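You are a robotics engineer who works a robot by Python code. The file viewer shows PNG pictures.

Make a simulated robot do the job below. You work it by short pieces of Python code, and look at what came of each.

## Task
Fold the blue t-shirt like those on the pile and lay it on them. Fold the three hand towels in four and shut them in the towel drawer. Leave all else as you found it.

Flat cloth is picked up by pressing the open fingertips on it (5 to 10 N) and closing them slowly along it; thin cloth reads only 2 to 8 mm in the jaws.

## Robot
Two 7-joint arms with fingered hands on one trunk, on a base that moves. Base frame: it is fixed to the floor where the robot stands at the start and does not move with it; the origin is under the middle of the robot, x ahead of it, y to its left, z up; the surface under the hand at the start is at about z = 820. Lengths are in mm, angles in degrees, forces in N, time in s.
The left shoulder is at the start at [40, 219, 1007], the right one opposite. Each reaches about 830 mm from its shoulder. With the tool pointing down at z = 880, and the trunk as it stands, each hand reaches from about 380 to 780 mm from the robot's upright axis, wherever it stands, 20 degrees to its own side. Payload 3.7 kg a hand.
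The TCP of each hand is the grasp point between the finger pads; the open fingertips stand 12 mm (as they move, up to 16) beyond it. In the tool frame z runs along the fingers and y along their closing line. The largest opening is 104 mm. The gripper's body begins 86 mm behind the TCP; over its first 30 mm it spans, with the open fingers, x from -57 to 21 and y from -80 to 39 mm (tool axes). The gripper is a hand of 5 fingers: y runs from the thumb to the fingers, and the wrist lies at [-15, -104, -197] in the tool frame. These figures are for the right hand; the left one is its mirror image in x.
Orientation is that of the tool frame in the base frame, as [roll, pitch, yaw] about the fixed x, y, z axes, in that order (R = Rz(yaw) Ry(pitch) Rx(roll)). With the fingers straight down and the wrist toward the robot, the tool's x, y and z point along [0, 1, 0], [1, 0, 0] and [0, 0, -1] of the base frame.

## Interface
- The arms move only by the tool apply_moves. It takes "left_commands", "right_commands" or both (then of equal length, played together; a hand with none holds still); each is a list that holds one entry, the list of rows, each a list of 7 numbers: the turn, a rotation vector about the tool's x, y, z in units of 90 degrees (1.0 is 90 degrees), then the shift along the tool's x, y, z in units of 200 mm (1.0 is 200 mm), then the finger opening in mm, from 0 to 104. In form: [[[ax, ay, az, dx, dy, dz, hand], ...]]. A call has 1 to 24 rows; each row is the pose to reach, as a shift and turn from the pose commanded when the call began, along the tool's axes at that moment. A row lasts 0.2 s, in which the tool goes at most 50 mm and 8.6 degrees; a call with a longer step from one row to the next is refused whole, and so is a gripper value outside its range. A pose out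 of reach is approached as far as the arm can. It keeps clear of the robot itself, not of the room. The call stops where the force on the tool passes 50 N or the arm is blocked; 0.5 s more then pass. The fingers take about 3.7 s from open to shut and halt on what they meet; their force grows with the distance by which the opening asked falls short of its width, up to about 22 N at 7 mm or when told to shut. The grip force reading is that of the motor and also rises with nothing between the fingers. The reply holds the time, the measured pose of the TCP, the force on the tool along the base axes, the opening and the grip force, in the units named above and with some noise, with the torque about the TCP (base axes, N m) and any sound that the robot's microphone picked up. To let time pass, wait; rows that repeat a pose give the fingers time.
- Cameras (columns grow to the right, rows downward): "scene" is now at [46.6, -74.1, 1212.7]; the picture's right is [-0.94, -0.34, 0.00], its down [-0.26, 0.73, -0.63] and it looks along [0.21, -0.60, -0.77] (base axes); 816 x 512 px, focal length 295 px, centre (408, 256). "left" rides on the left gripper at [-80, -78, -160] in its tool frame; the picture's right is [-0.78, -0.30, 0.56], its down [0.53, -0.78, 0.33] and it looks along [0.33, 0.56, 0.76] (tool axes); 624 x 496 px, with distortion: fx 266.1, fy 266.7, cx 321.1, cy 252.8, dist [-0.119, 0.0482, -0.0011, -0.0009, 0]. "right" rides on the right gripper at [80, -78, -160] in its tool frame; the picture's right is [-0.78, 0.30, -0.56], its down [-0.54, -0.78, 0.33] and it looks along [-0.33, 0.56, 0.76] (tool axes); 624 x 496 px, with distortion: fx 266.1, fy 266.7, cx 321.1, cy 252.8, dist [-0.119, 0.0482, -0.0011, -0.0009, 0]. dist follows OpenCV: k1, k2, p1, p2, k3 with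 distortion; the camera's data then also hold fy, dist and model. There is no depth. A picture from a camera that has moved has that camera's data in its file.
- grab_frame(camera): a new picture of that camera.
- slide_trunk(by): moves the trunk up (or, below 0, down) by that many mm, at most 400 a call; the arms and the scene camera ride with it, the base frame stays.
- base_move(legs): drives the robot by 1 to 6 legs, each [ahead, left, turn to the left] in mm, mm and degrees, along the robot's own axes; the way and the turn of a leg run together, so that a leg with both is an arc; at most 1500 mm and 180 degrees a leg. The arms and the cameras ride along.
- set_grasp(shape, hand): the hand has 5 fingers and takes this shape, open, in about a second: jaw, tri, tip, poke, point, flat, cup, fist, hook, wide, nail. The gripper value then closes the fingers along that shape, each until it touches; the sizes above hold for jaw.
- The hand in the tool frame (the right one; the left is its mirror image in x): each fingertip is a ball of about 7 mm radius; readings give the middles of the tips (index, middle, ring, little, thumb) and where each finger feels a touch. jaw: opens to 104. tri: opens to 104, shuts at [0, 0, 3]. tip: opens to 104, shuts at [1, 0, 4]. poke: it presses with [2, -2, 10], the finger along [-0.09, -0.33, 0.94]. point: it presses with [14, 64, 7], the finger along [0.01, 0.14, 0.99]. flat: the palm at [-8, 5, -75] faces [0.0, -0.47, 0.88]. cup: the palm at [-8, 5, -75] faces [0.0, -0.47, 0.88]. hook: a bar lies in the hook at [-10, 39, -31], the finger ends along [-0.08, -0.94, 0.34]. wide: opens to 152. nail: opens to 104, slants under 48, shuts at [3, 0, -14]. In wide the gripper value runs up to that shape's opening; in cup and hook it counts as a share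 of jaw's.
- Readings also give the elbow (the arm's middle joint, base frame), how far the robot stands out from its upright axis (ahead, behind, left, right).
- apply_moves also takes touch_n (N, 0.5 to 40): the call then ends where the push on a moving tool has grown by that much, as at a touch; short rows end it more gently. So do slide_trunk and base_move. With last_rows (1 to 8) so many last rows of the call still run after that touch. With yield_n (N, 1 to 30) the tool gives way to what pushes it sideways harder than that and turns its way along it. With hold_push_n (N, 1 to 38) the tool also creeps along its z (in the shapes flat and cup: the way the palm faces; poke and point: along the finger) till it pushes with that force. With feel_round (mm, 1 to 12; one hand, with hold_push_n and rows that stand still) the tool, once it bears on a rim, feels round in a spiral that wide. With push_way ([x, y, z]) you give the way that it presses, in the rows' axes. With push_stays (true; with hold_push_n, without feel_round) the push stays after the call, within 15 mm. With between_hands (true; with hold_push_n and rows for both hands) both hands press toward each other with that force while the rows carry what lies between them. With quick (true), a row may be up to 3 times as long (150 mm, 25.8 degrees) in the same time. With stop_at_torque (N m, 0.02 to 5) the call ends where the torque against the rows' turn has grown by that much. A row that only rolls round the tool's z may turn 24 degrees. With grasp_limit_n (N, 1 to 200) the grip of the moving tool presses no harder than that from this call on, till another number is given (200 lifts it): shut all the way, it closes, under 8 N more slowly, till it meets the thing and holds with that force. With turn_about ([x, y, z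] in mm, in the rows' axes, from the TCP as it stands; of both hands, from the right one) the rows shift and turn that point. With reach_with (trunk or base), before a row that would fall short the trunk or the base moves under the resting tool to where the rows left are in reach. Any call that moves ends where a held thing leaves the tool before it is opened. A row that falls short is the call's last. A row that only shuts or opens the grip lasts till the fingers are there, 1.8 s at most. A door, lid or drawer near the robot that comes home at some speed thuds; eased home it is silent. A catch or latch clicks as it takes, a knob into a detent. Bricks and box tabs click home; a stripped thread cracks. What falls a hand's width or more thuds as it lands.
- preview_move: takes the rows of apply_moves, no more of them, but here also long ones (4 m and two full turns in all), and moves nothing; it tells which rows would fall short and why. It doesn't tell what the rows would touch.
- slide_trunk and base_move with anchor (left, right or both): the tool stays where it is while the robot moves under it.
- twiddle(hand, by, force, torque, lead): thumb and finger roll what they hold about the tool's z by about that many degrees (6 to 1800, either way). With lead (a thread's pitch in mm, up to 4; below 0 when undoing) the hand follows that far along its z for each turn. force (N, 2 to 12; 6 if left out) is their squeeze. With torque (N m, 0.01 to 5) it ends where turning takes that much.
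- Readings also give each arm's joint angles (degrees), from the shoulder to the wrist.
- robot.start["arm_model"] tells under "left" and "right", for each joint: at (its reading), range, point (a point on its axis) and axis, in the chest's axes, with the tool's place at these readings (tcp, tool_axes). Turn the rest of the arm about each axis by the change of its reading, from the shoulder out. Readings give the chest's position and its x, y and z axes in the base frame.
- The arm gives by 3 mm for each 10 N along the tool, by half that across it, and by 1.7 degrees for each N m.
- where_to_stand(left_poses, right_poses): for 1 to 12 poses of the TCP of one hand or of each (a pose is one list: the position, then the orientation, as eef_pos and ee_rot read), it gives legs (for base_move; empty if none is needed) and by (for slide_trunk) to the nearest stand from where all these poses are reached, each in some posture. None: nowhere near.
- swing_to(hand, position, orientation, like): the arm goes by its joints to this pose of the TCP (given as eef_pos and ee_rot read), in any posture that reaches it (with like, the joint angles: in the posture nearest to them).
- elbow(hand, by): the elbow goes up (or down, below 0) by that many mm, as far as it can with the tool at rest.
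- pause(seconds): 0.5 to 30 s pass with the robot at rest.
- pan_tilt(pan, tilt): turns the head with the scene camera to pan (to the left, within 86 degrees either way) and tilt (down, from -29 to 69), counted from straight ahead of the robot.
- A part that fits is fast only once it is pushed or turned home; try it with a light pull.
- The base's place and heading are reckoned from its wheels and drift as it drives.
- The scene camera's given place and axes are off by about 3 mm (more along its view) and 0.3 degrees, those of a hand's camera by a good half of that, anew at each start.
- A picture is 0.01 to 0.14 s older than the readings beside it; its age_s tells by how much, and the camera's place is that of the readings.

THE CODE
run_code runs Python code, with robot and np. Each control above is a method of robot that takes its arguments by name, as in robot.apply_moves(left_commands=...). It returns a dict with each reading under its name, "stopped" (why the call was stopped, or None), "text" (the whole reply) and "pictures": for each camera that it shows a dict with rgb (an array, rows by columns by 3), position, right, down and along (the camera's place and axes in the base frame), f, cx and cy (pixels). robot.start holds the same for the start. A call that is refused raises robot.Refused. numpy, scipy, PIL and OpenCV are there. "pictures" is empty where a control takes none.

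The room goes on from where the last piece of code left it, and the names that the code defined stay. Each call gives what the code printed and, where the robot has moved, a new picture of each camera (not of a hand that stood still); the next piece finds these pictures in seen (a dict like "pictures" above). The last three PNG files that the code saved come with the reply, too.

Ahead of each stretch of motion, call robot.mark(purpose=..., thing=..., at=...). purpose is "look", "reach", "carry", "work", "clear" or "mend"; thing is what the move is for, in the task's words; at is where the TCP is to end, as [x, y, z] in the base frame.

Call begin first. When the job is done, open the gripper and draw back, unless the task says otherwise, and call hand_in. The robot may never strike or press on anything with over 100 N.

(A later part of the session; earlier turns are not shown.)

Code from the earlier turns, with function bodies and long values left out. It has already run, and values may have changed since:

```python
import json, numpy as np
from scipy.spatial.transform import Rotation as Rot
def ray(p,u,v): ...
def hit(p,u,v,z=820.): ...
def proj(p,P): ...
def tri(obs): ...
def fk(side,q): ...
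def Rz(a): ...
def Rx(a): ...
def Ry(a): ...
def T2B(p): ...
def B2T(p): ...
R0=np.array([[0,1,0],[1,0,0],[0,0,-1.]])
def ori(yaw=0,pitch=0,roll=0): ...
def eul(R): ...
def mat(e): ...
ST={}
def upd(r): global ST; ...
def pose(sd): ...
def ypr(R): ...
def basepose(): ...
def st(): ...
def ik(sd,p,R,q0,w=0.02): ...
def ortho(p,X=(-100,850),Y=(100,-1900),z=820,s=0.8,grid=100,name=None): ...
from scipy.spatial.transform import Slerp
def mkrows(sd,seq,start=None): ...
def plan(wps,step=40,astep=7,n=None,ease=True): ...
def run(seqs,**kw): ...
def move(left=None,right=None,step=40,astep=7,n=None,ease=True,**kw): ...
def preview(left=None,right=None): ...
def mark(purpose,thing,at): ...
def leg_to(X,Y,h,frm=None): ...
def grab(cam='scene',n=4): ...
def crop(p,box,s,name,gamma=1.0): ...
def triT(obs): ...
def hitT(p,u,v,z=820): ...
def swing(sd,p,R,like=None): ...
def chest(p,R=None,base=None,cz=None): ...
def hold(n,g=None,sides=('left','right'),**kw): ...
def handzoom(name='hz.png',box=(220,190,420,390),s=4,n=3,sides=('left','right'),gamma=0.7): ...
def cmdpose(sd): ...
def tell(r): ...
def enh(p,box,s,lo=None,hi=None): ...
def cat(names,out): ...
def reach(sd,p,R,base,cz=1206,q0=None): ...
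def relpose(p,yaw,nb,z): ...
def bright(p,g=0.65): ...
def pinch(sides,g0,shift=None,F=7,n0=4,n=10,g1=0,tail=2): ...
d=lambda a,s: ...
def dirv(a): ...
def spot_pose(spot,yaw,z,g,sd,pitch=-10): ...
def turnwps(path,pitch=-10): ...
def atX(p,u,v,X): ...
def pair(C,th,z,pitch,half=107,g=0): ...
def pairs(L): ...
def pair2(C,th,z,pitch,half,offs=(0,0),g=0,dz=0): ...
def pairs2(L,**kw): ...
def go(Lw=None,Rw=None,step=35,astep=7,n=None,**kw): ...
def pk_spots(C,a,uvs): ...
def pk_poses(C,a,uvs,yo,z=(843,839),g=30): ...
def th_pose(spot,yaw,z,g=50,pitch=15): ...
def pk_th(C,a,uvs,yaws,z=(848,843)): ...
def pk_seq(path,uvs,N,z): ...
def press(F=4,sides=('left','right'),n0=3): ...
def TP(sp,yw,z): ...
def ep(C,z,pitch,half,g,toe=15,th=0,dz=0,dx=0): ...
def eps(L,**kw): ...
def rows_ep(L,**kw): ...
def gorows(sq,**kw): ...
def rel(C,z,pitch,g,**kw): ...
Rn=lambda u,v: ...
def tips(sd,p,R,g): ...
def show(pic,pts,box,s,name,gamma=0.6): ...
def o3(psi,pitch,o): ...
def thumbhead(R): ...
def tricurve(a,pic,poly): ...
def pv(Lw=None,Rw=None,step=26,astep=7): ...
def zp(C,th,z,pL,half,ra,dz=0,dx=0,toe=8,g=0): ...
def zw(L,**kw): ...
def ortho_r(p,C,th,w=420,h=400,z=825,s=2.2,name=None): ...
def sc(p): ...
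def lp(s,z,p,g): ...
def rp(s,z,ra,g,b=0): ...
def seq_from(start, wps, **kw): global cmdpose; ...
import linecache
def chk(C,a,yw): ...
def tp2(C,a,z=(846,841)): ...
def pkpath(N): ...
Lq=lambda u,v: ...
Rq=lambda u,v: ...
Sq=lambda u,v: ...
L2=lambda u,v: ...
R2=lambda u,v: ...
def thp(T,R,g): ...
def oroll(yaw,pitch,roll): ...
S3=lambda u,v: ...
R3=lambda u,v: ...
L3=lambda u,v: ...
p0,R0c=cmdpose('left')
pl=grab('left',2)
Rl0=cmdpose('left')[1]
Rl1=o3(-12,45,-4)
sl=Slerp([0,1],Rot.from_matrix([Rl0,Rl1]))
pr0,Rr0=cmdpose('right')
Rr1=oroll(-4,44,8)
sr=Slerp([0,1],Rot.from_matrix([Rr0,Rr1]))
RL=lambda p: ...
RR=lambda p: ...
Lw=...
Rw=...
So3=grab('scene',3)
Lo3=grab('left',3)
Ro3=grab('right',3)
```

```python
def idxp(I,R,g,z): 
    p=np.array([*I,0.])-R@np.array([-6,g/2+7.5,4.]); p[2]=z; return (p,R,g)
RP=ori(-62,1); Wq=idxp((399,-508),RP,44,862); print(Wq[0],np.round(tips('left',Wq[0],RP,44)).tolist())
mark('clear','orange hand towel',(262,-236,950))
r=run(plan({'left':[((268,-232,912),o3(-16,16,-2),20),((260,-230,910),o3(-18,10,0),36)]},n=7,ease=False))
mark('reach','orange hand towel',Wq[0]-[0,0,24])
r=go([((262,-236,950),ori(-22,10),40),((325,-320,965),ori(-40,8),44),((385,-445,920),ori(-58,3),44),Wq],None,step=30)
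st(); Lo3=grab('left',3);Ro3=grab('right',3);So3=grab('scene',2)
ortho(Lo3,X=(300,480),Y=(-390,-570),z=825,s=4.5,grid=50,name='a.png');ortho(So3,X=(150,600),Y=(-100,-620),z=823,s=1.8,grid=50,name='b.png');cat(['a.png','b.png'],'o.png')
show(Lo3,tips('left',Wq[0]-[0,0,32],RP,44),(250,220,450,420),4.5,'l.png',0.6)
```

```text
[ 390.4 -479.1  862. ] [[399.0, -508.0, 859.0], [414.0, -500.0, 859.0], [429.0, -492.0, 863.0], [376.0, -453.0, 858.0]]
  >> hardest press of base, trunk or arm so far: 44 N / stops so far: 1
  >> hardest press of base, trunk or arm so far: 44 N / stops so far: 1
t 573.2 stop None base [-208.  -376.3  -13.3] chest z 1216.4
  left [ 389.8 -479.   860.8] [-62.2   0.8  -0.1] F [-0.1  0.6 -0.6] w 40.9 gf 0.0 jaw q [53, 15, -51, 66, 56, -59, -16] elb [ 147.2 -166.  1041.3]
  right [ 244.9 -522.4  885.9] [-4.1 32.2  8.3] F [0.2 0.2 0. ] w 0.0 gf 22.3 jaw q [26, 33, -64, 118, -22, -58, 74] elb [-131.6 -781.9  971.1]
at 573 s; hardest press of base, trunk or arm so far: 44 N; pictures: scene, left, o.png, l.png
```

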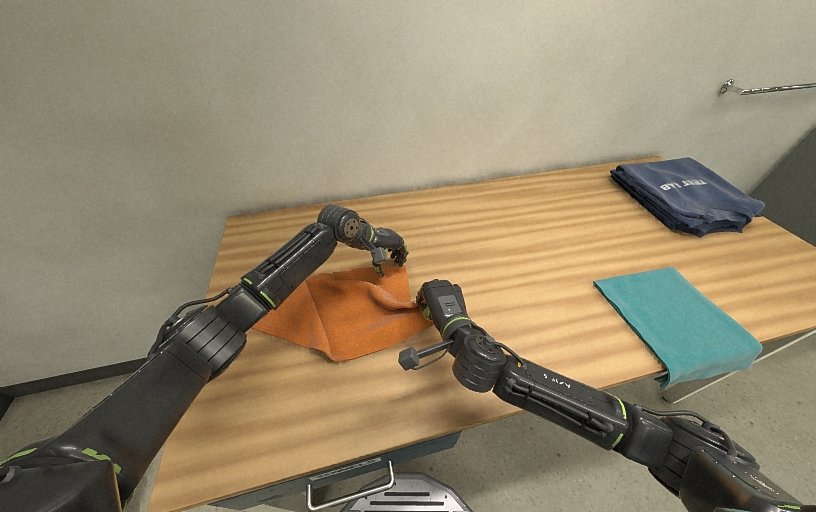

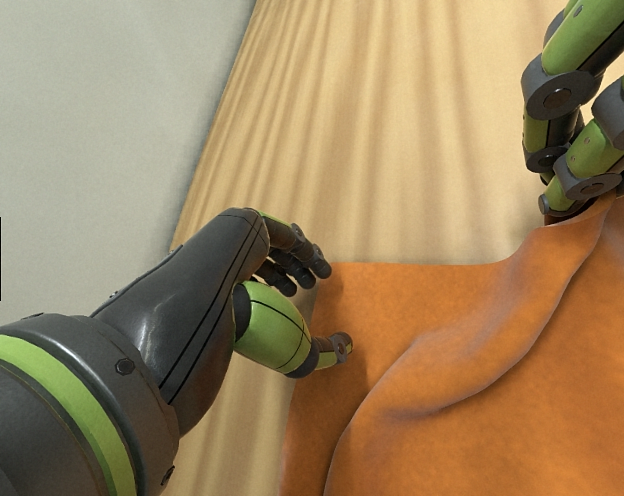

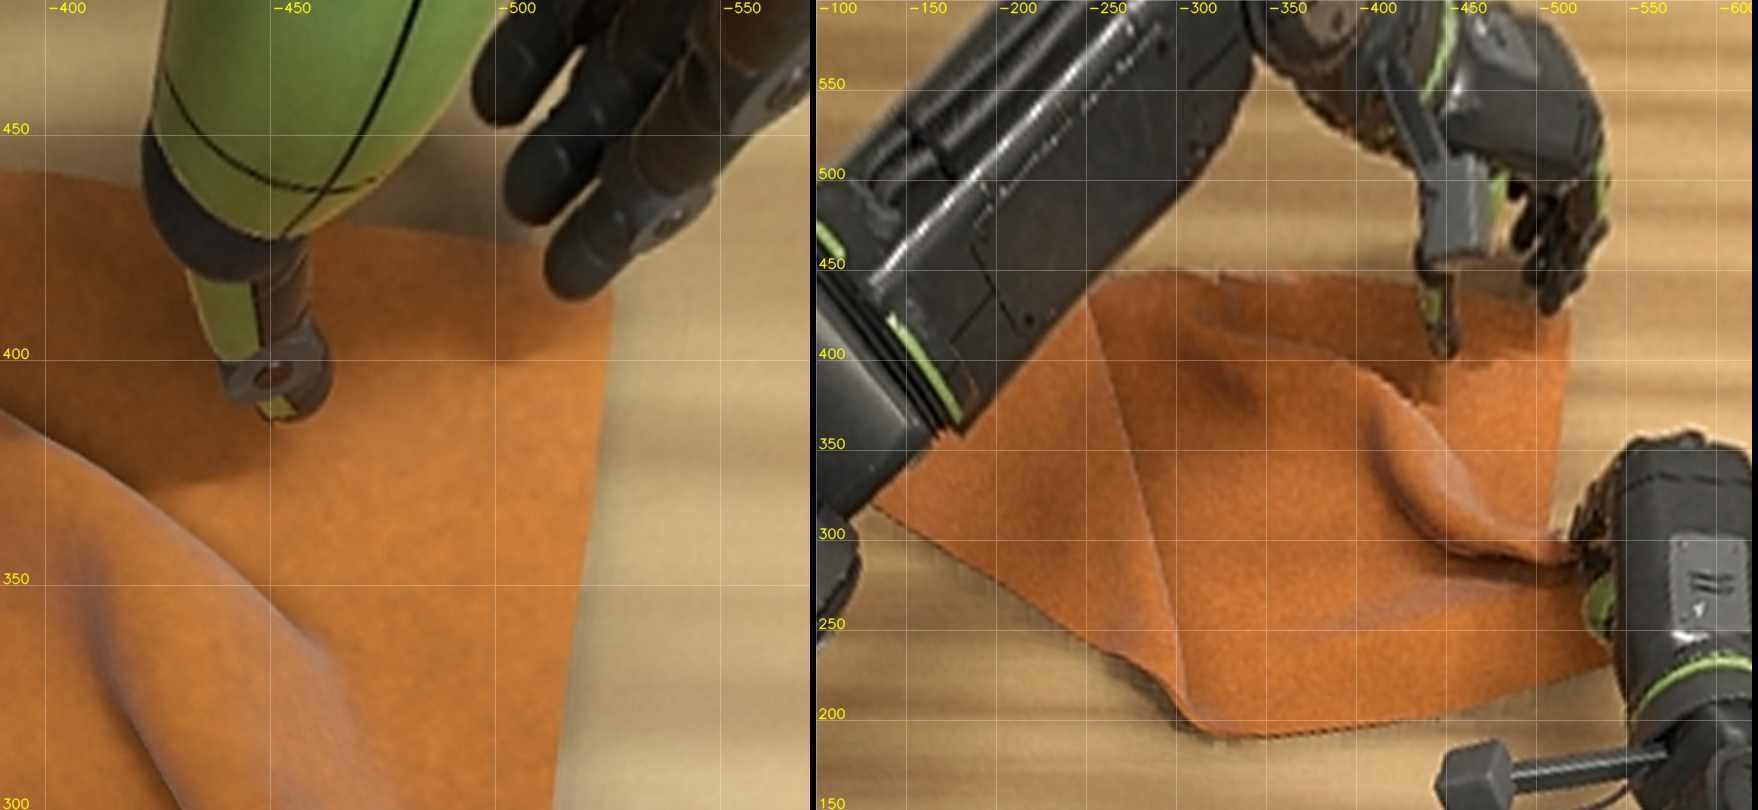

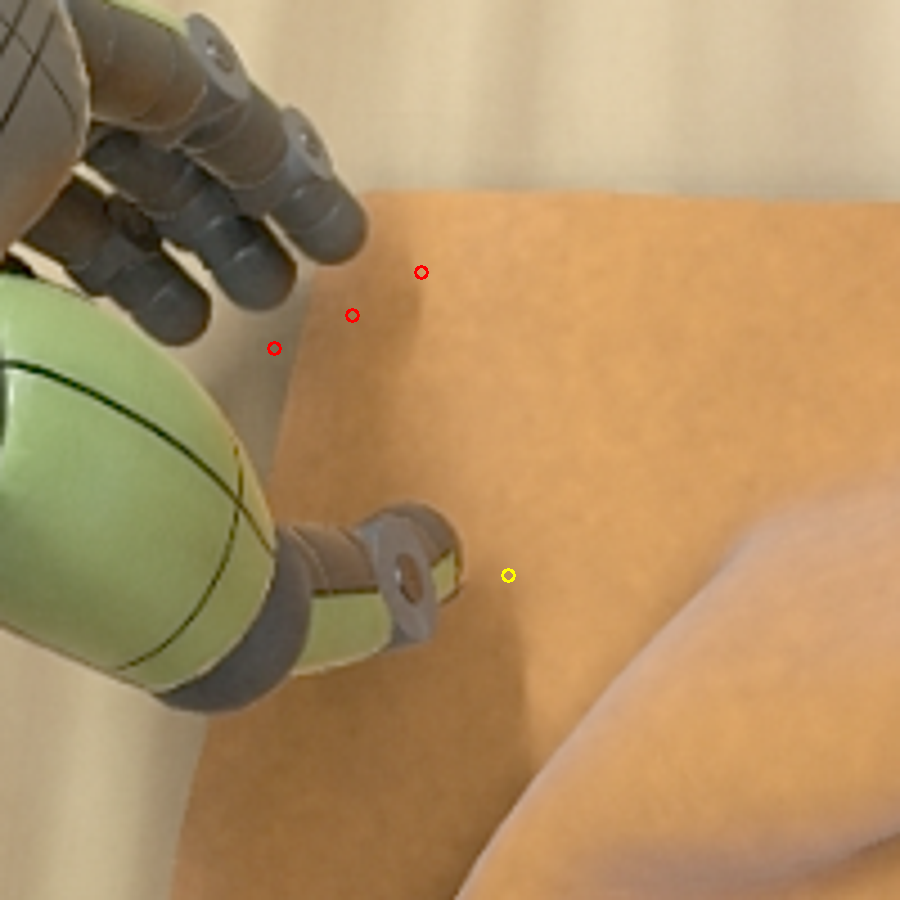

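```python
Wq=idxp((400.5,-511.5),RP,46,842)
r=go([Wq],None,n=3)
r=pinch(('left',),46,n=11,n0=3,F=7); st()
print(ST['left_fingertips'])
handzoom('z.png',(220,200,440,400),4,2,('left',))
```

```text
>> hardest press of base, trunk or arm so far: 44 N / stops so far: 1
  >> hardest press of base, trunk or arm so far: 44 N / stops so far: 1
pressed [('left', array([ 391.5, -482.4,  838. ]), [-0.2, 1.9, 6.5])]
  >> hardest press of base, trunk or arm so far: 44 N / stops so far: 1
t 580.8 stop None base [-208.1 -376.4  -13.3] chest z 1216.0
  left [ 391.8 -483.3  836.9] [-62.3   1.4  -0.1] F [0.3 0.7 7.8] w 7.8 gf 22.0 jaw q [52, 14, -51, 61, 56, -56, -19] elb [ 142.3 -174.6 1034. ]
  right [ 244.6 -522.4  886.1] [-4.1 32.2  8.3] F [0.4 0.2 0.1] w 0.0 gf 22.0 jaw q [26, 33, -64, 117, -22, -58, 74] elb [-131.6 -781.9  971.1]
[[-6.8, 12.7, 3.2], [10.8, 9.7, 3.7], [28.1, 6.4, 0.6], [41.9, 8.4, -12.0], [-0.6, -4.9, 1.1]]
at 581 s; hardest press of base, trunk or arm so far: 44 N; pictures: scene, left, z.png
```

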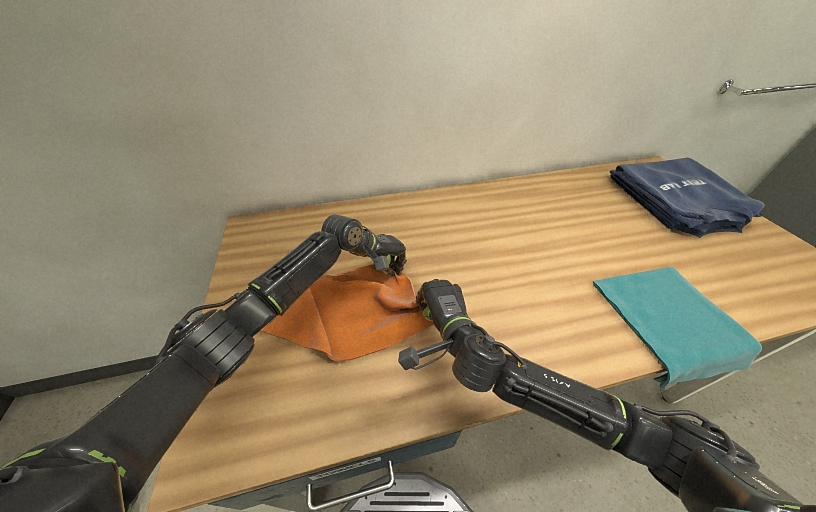

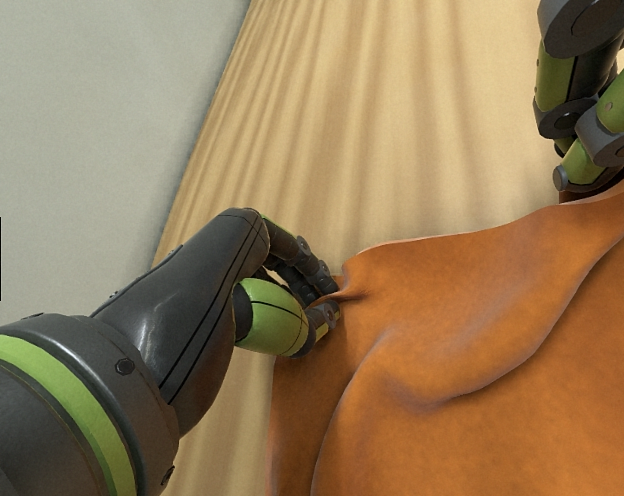

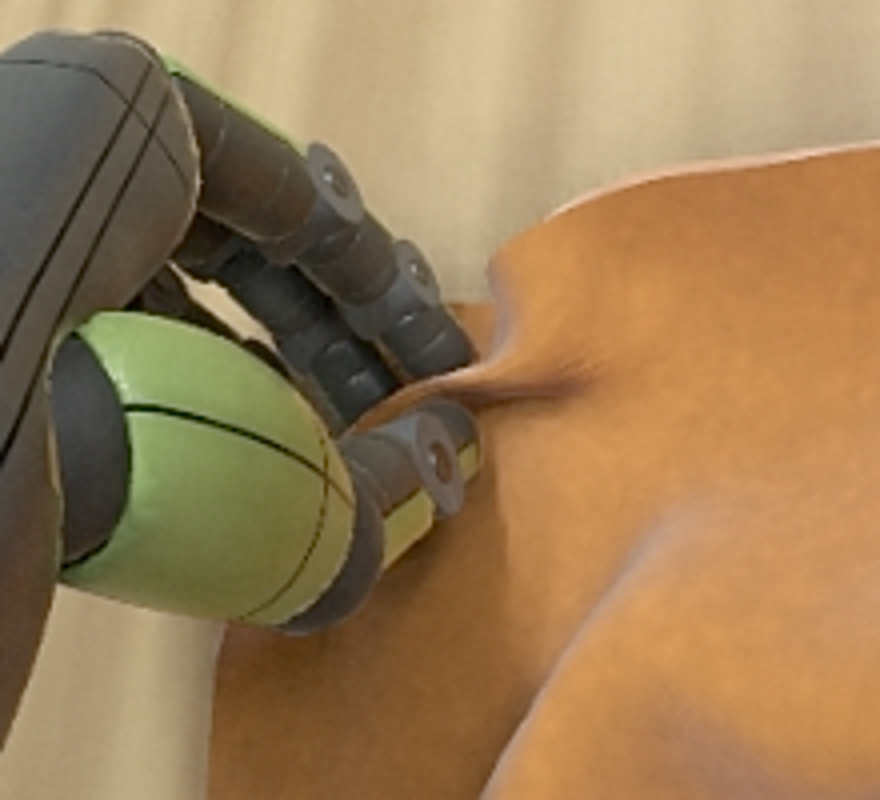

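```python
mark('carry','orange hand towel',(350,-380,1335))
r=go([((392,-476,870),ori(-61,4),0),((392,-455,925),oroll(-56,12,-3),0)],[((246,-524,895),oroll(-6,31,9),0),((250,-535,940),oroll(-14,28,10),0)],step=22)
st(); print(ST['left_fingertips'])
handzoom('z.png',(220,200,460,440),3.6,2)
```

```text
>> hardest press of base, trunk or arm so far: 44 N / stops so far: 1
t 583.3 stop None base [-208.  -376.3  -13.3] chest z 1215.7
  left [ 391.4 -453.5  921.8] [-55.7  11.7  -2.6] F [ 0.1  0.4 -0.9] w 7.8 gf 22.0 jaw q [48, 24, -44, 82, 55, -57, -7] elb [ 132.9 -113.  1030.1]
  right [ 251.  -534.1  939.4] [-13.8  28.    9.7] F [ 0.5  0.3 -0.3] w 0.0 gf 21.9 jaw q [31, 28, -59, 123, -14, -76, 70] elb [ -99.4 -768.3  975. ]
[[-6.5, 12.9, 4.0], [10.8, 9.7, 3.7], [28.1, 6.4, 0.6], [41.9, 8.4, -12.0], [-0.1, -5.0, 0.7]]
at 583 s; hardest press of base, trunk or arm so far: 44 N; pictures: scene, right, left, z.png
```

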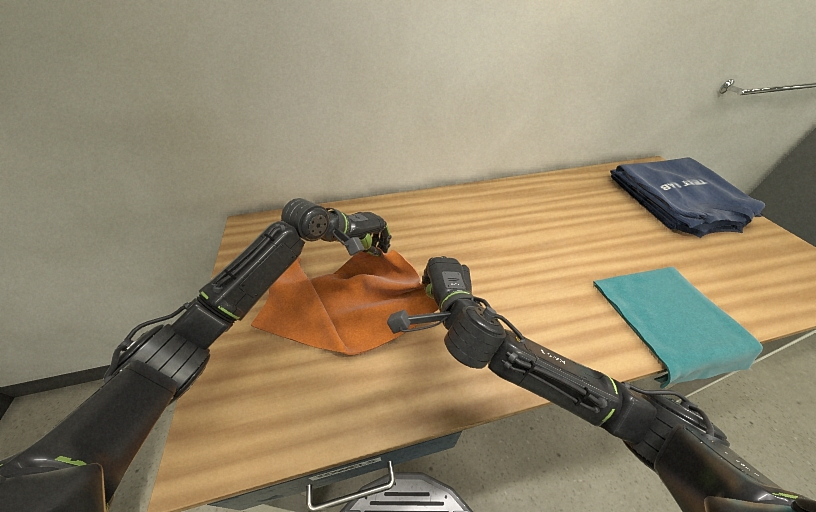

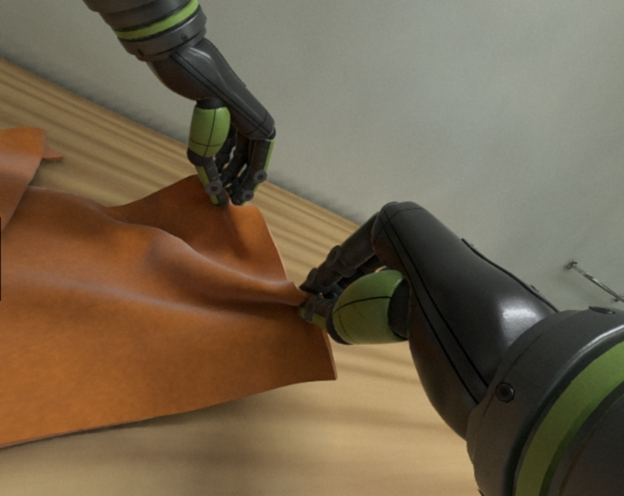

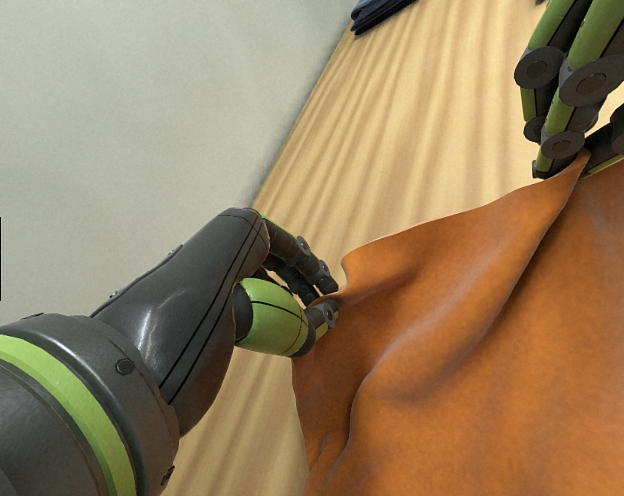

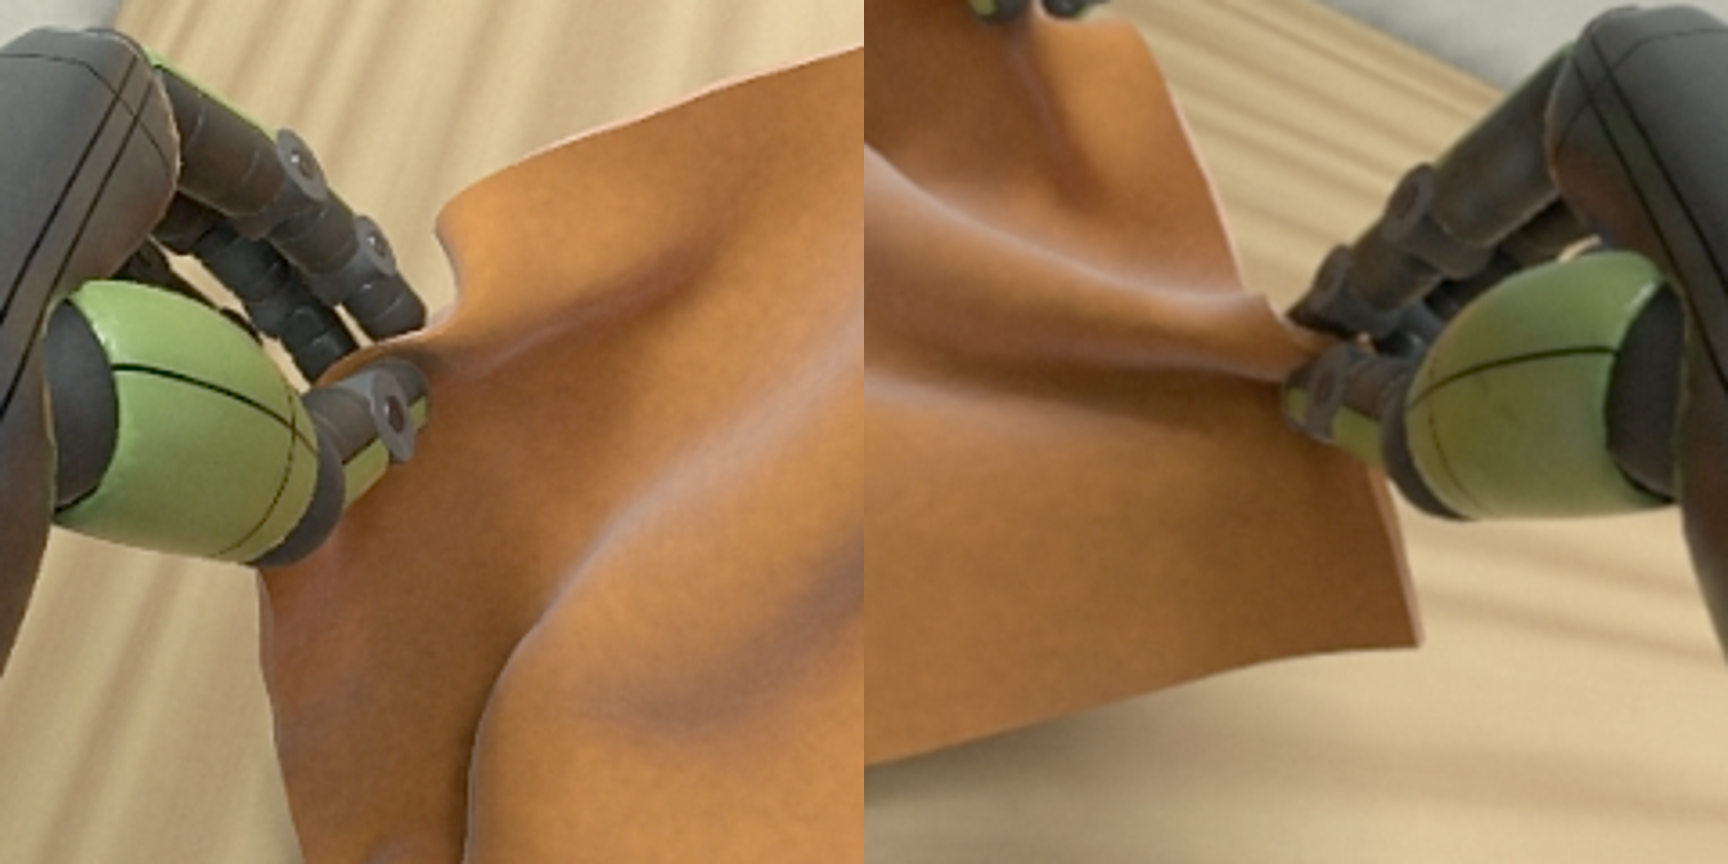

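```python
def op(C,th,z,pitch,half=97,dz=-20,o=(0,24),g=0,dx=0,toe=6):
    c=np.array(C,float); n=dirv(th+90)[:2]; f=dirv(th)[:2]; B=Rz(th)@Ry(-pitch)
    return ([*(c+half*n+dx*f),z+dz],B@Rz(o[0])@Rx(-toe)@R0,g),([*(c-half*n-dx*f),z-dz],B@Rz(o[1])@Rx(toe)@R0,g)
def ops(L):
    P=[op(*a[:-1],**a[-1]) if isinstance(a[-1],dict) else op(*a) for a in L]; return [p[0] for p in P],[p[1] for p in P]
Lw,Rw=ops([((312,-470),-55,1010,20,88,-12,(2,40)),((290,-425),-45,1130,30,94,-18,(0,32)),((260,-388),-36,1250,39,96,-20,(0,26)),((240,-370),-31.3,1335,44,97,-20,(0,24))])
r=go(Lw,Rw,step=30)
if r:
    r=upd(robot.pause(seconds=0.8)); st()
    p=grab('scene',1);pl=grab('left',1);pr=grab('right',1); crop(p,(220,20,540,420),2.8,'s.png',0.7)
```

```text
>> hardest press of base, trunk or arm so far: 44 N / stops so far: 1
t 590.4 stop None base [-208.  -376.3  -13.3] chest z 1216.4
  left [ 291.8 -286.5 1315.1] [-31.2  43.9  -6.4] F [-0.5 -0.1 -0.8] w 7.4 gf 22.4 jaw q [63, 52, -12, 129, 61, -78, 36] elb [ 121.3   23.5 1144.9]
  right [ 188.3 -452.5 1354.4] [  0.2  39.5 -15.2] F [ 0.8  0.4 -0.7] w 0.0 gf 21.9 jaw q [146, 16, -90, 118, 68, -93, 89] elb [ -64.4 -705.1 1474. ]
at 591 s; hardest press of base, trunk or arm so far: 44 N; pictures: scene, right, left, s.png
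```

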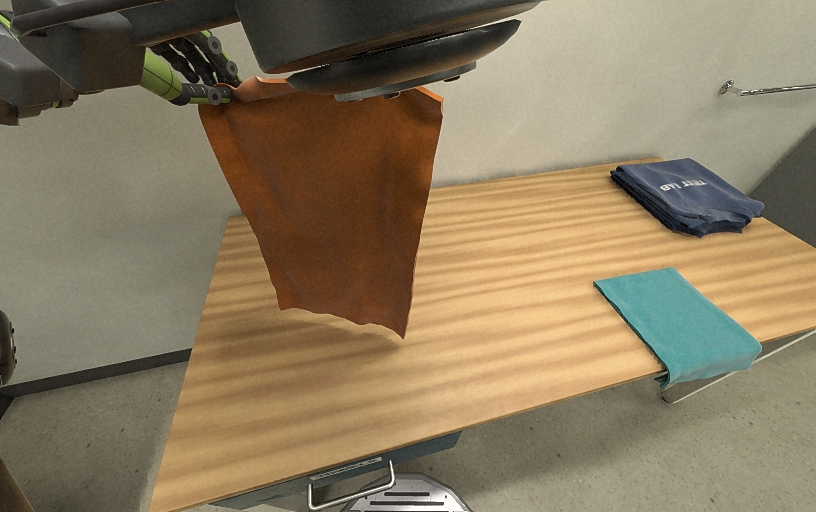

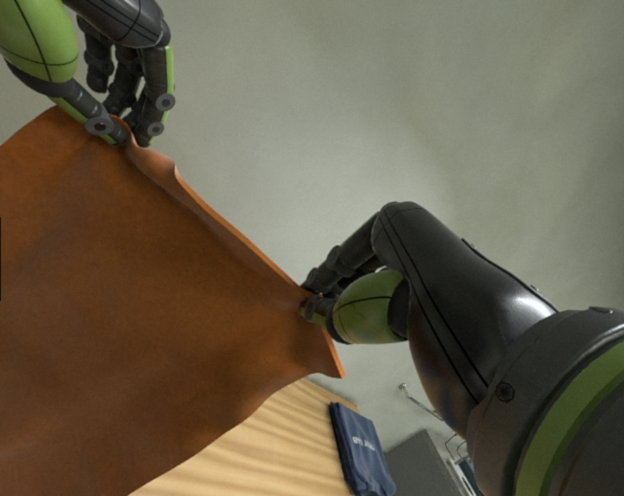

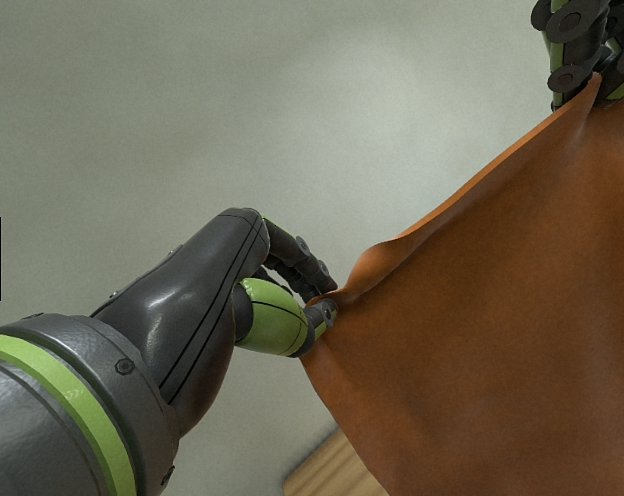

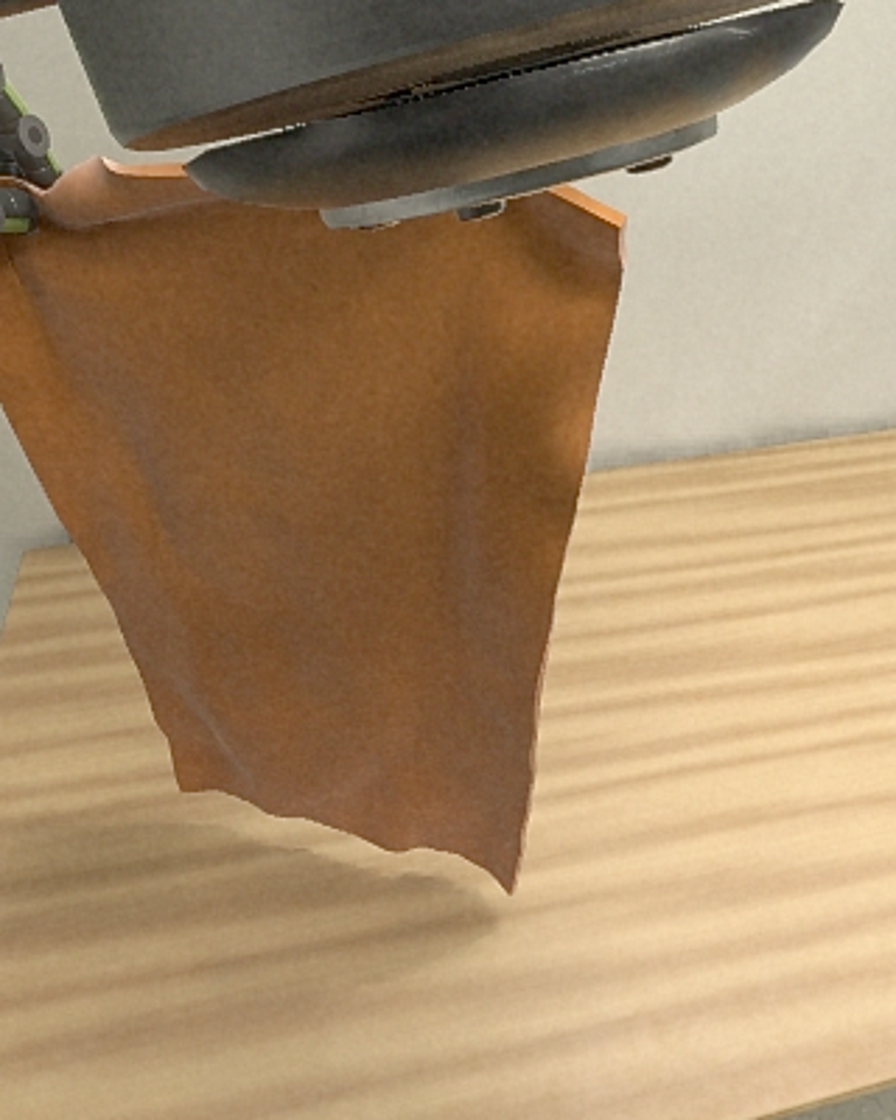

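```python
def inplane(p,u_,v_,C,th_):
    a=np.array(atX(p,u_,v_,100));b=np.array(atX(p,u_,v_,300)); f=dirv(th_)[:2]; t=((np.array(C)-a[:2])@f)/((b-a)[:2]@f); P=a+t*(b-a)
    return np.round([ (P[:2]-C)@dirv(th_+90)[:2],P[2]])
for uv in [(284,310),(402.5,338.5),(361,323.5),(199,105),(443,97)]: print(uv,inplane(p,*uv,np.array([249.,-367.]),-31.3))
mark('carry','orange hand towel',(145,-668,1335))
r=upd(robot.base_move(legs=[leg_to(-257,-473,-40)])); tell(r); st()
r=upd(robot.pause(seconds=0.6))
p=grab('scene',1); ortho(p,X=(-100,600),Y=(-400,-1300),s=1.1,grid=100,name='o.png')
```

```text
(284, 310) [193. 826.]
(402.5, 338.5) [-108.  859.]
(361, 323.5) [-14. 871.]
(199, 105) [ 150. 1295.]
(443, 97) [-153. 1335.]
  >> hardest press of base, trunk or arm so far: 44 N / stops so far: 1
t 593.3 stop None base [-254.  -469.7  -40.6] chest z 1216.6
  left [ 230.5 -618.9 1315.1] [-58.4  44.   -6.5] F [-0.3  0.3 -0.8] w 7.4 gf 21.5 jaw q [63, 52, -12, 129, 61, -78, 36] elb [ 219.9 -267.9 1146.1]
  right [  62.3 -718.9 1354.4] [-26.9  39.5 -15.4] F [ 1.   0.2 -0.6] w 0.0 gf 22.4 jaw q [146, 16, -90, 118, 68, -93, 89] elb [-279.2 -829.4 1474. ]
at 594 s; hardest press of base, trunk or arm so far: 44 N; pictures: scene, right, left, o.png
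```

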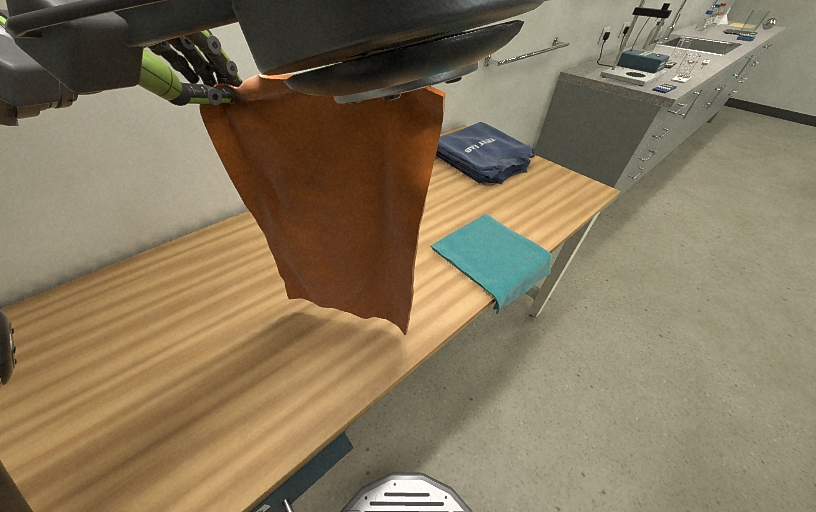

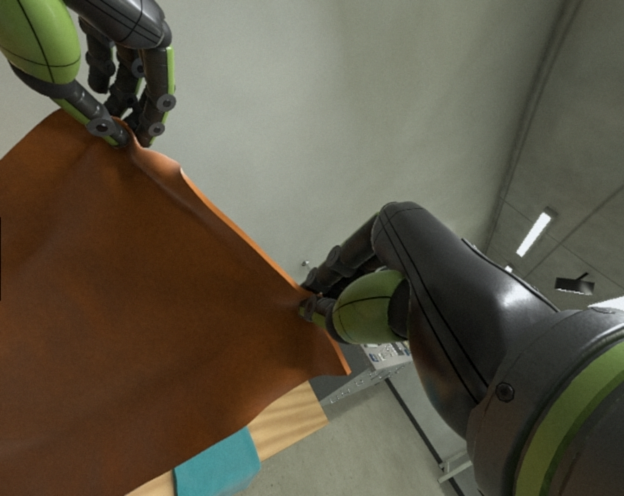

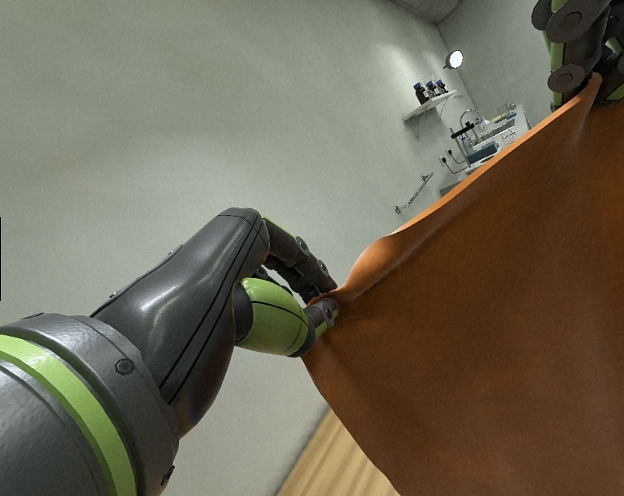

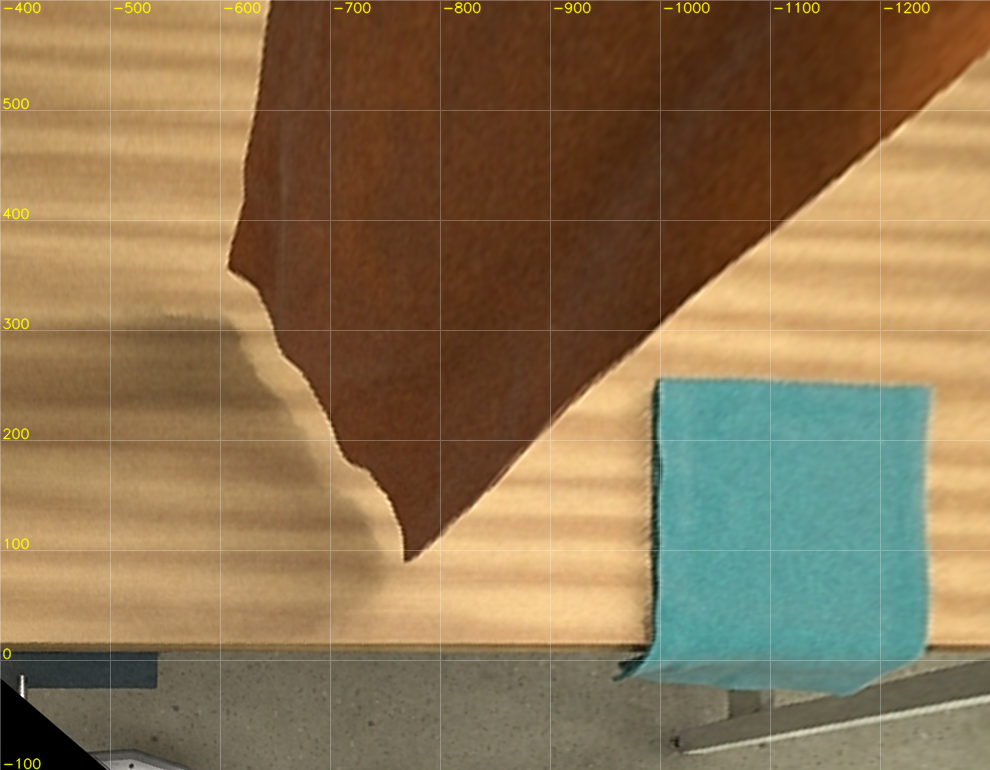

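```python
p=grab('scene',2); crop(p,(260,250,440,360),6,'s.png',0.7)
m=(p['rgb'][...,0].astype(int)>1.9*p['rgb'][...,1])&(p['rgb'][...,0]<150)
Cc=(pose('left')[0][:2]+pose('right')[0][:2])/2; thc=np.degrees(np.arctan2(*(pose('left')[0][:2]-pose('right')[0][:2])[::-1]))-90; print(Cc,thc)
Cs=Cc+9*dirv(thc)[:2]+np.array([6.,2.])
for v_ in (130,170,210,250,280,295):
    xs=np.where(m[v_,180:460])[0]+180
    print(v_,inplane(p,xs.min()-.5,v_,Cs,thc),inplane(p,xs.max()+.5,v_,Cs,thc))
for u_ in (295,320,345,370,400):
    ys=np.where(m[200:360,u_])[0]+200; print(u_,inplane(p,u_,ys.max()+.5,Cs,thc))
```

```text
[ 145.3 -670.5] -59.39905117489492
130 [ 161. 1261.] [-133. 1302.]
170 [ 163. 1201.] [-139. 1258.]
210 [ 164. 1128.] [-142. 1203.]
250 [-132. 1129.] [-133. 1130.]
280 [-125. 1059.] [-127. 1059.]
295 [166. 890.] [163. 892.]
Traceback (most recent call last):
  File "code198", line 9, in <module>
    ys=np.where(m[200:360,u_])[0]+200; print(u_,inplane(p,u_,ys.max()+.5,Cs,thc))
                                                             ~~~~~~^^
ValueError: zero-size array to reduction operation maximum which has no identity
at 597 s; hardest press of base, trunk or arm so far: 44 N; pictures: s.png
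```

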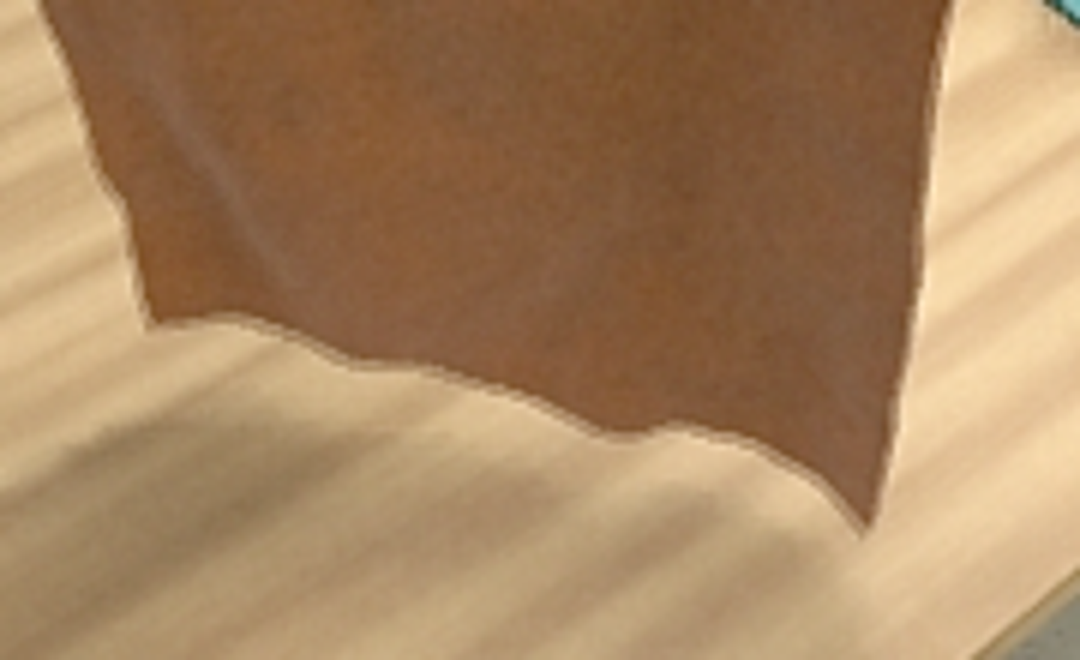

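```python
th=-58.5;u=dirv(th)[:2];nn=dirv(th+90)[:2];E=np.array([181,-736.])
def ow(L,half=97):
    P=[op(E+s*u,th,z,p_,half,dz=dz,o=o_,dx=dx) for s,z,p_,dz,dx,o_ in L]; return [p[0] for p in P],[p[1] for p in P]
Lw,Rw=ow([(-55,1317,43,-23,0,(0,24)),(-20,1294,42,-24,0,(0,24)),(20,1271,41,-24,-1,(0,23)),(70,1228,38,-24,-2,(0,22)),(165,1130,33,-24,-3,(0,21)),(255,1030,28,-24,-3,(0,20))])
mark('work','orange hand towel',Lw[-1][0])
r=go(Lw,Rw,step=28); st()
p=grab('scene',2); E0=np.array([170.,-715.]); ortho_r(p,E0,th,name='a.png')
```

```text
>> hardest press of base, trunk or arm so far: 44 N / stops so far: 1
t 601.9 stop None base [-254.  -469.8  -40.6] chest z 1216.4
  left [ 396.7 -900.5 1005.5] [-58.6  28.2  -5.7] F [-0.3  0.1 -0.5] w 7.4 gf 21.7 jaw q [64, 13, -41, 49, 47, -35, 0] elb [ 172.7 -475.3 1091.9]
  right [  235.  -1006.6  1054.4] [-36.   26.1  -4.2] F [ 0.7  0.1 -0.5] w 0.0 gf 21.7 jaw q [101, 19, -115, 74, 37, -47, 84] elb [-195.7 -928.1 1268.1]
at 602 s; hardest press of base, trunk or arm so far: 44 N; pictures: scene, right, left, a.png
```

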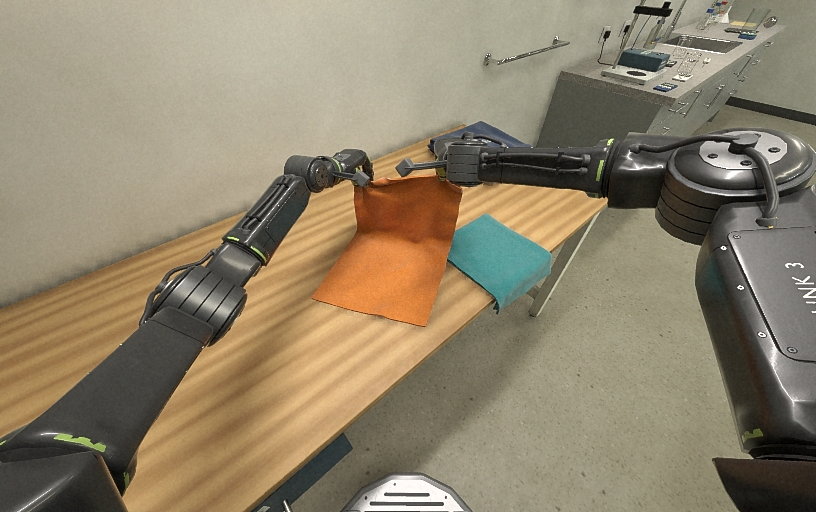

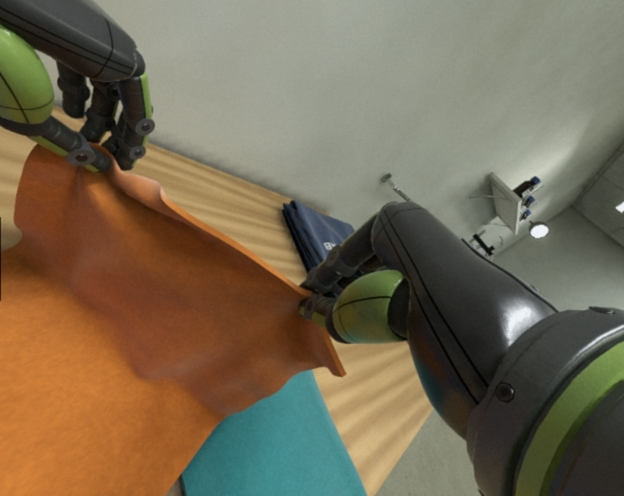

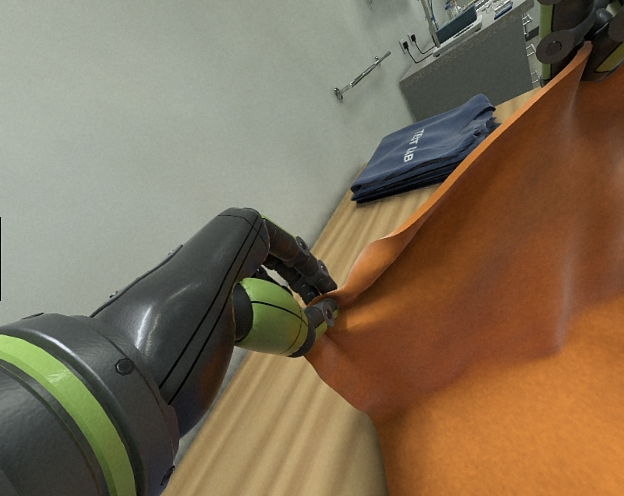

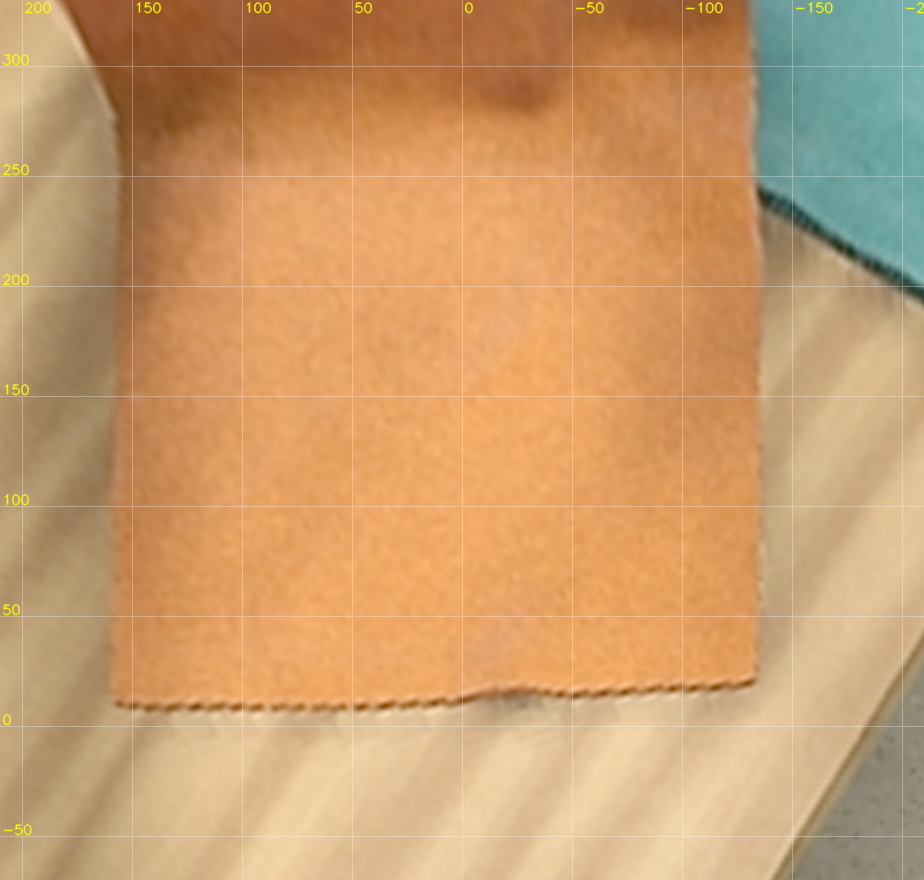

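```python
E=E+2*nn
Lw,Rw=ow([(205,990,28,-22,4,(0,20)),(120,938,29,-16,14,(0,20)),(60,906,30,-9,17,(0,20)),(34,890,30,-6,18,(0,20))])
mark('work','orange hand towel',Lw[-1][0])
r=go(Lw,Rw,step=26); st()
p=grab('scene',2); ortho_r(p,E0,th,name='a.png')
handzoom('z.png',(220,190,460,430),3.8,2)
```

```text
>> hardest press of base, trunk or arm so far: 44 N / stops so far: 1
t 605.9 stop None base [-254.  -469.8  -40.6] chest z 1216.7
  left [ 291.7 -728.5  885.5] [-58.3  29.6  -6.3] F [ 0.1  0.4 -0.8] w 7.4 gf 21.6 jaw q [22, 35, -32, 98, 27, -32, 21] elb [ 118.  -275.7  977. ]
  right [ 108.4 -799.5  895.5] [-35.7  27.9  -4.9] F [ 0.6  0.1 -0.2] w 0.0 gf 22.0 jaw q [82, 14, -122, 111, 7, -90, 116] elb [-172.9 -910.6 1166. ]
at 606 s; hardest press of base, trunk or arm so far: 44 N; pictures: scene, right, left, a.png, z.png
```

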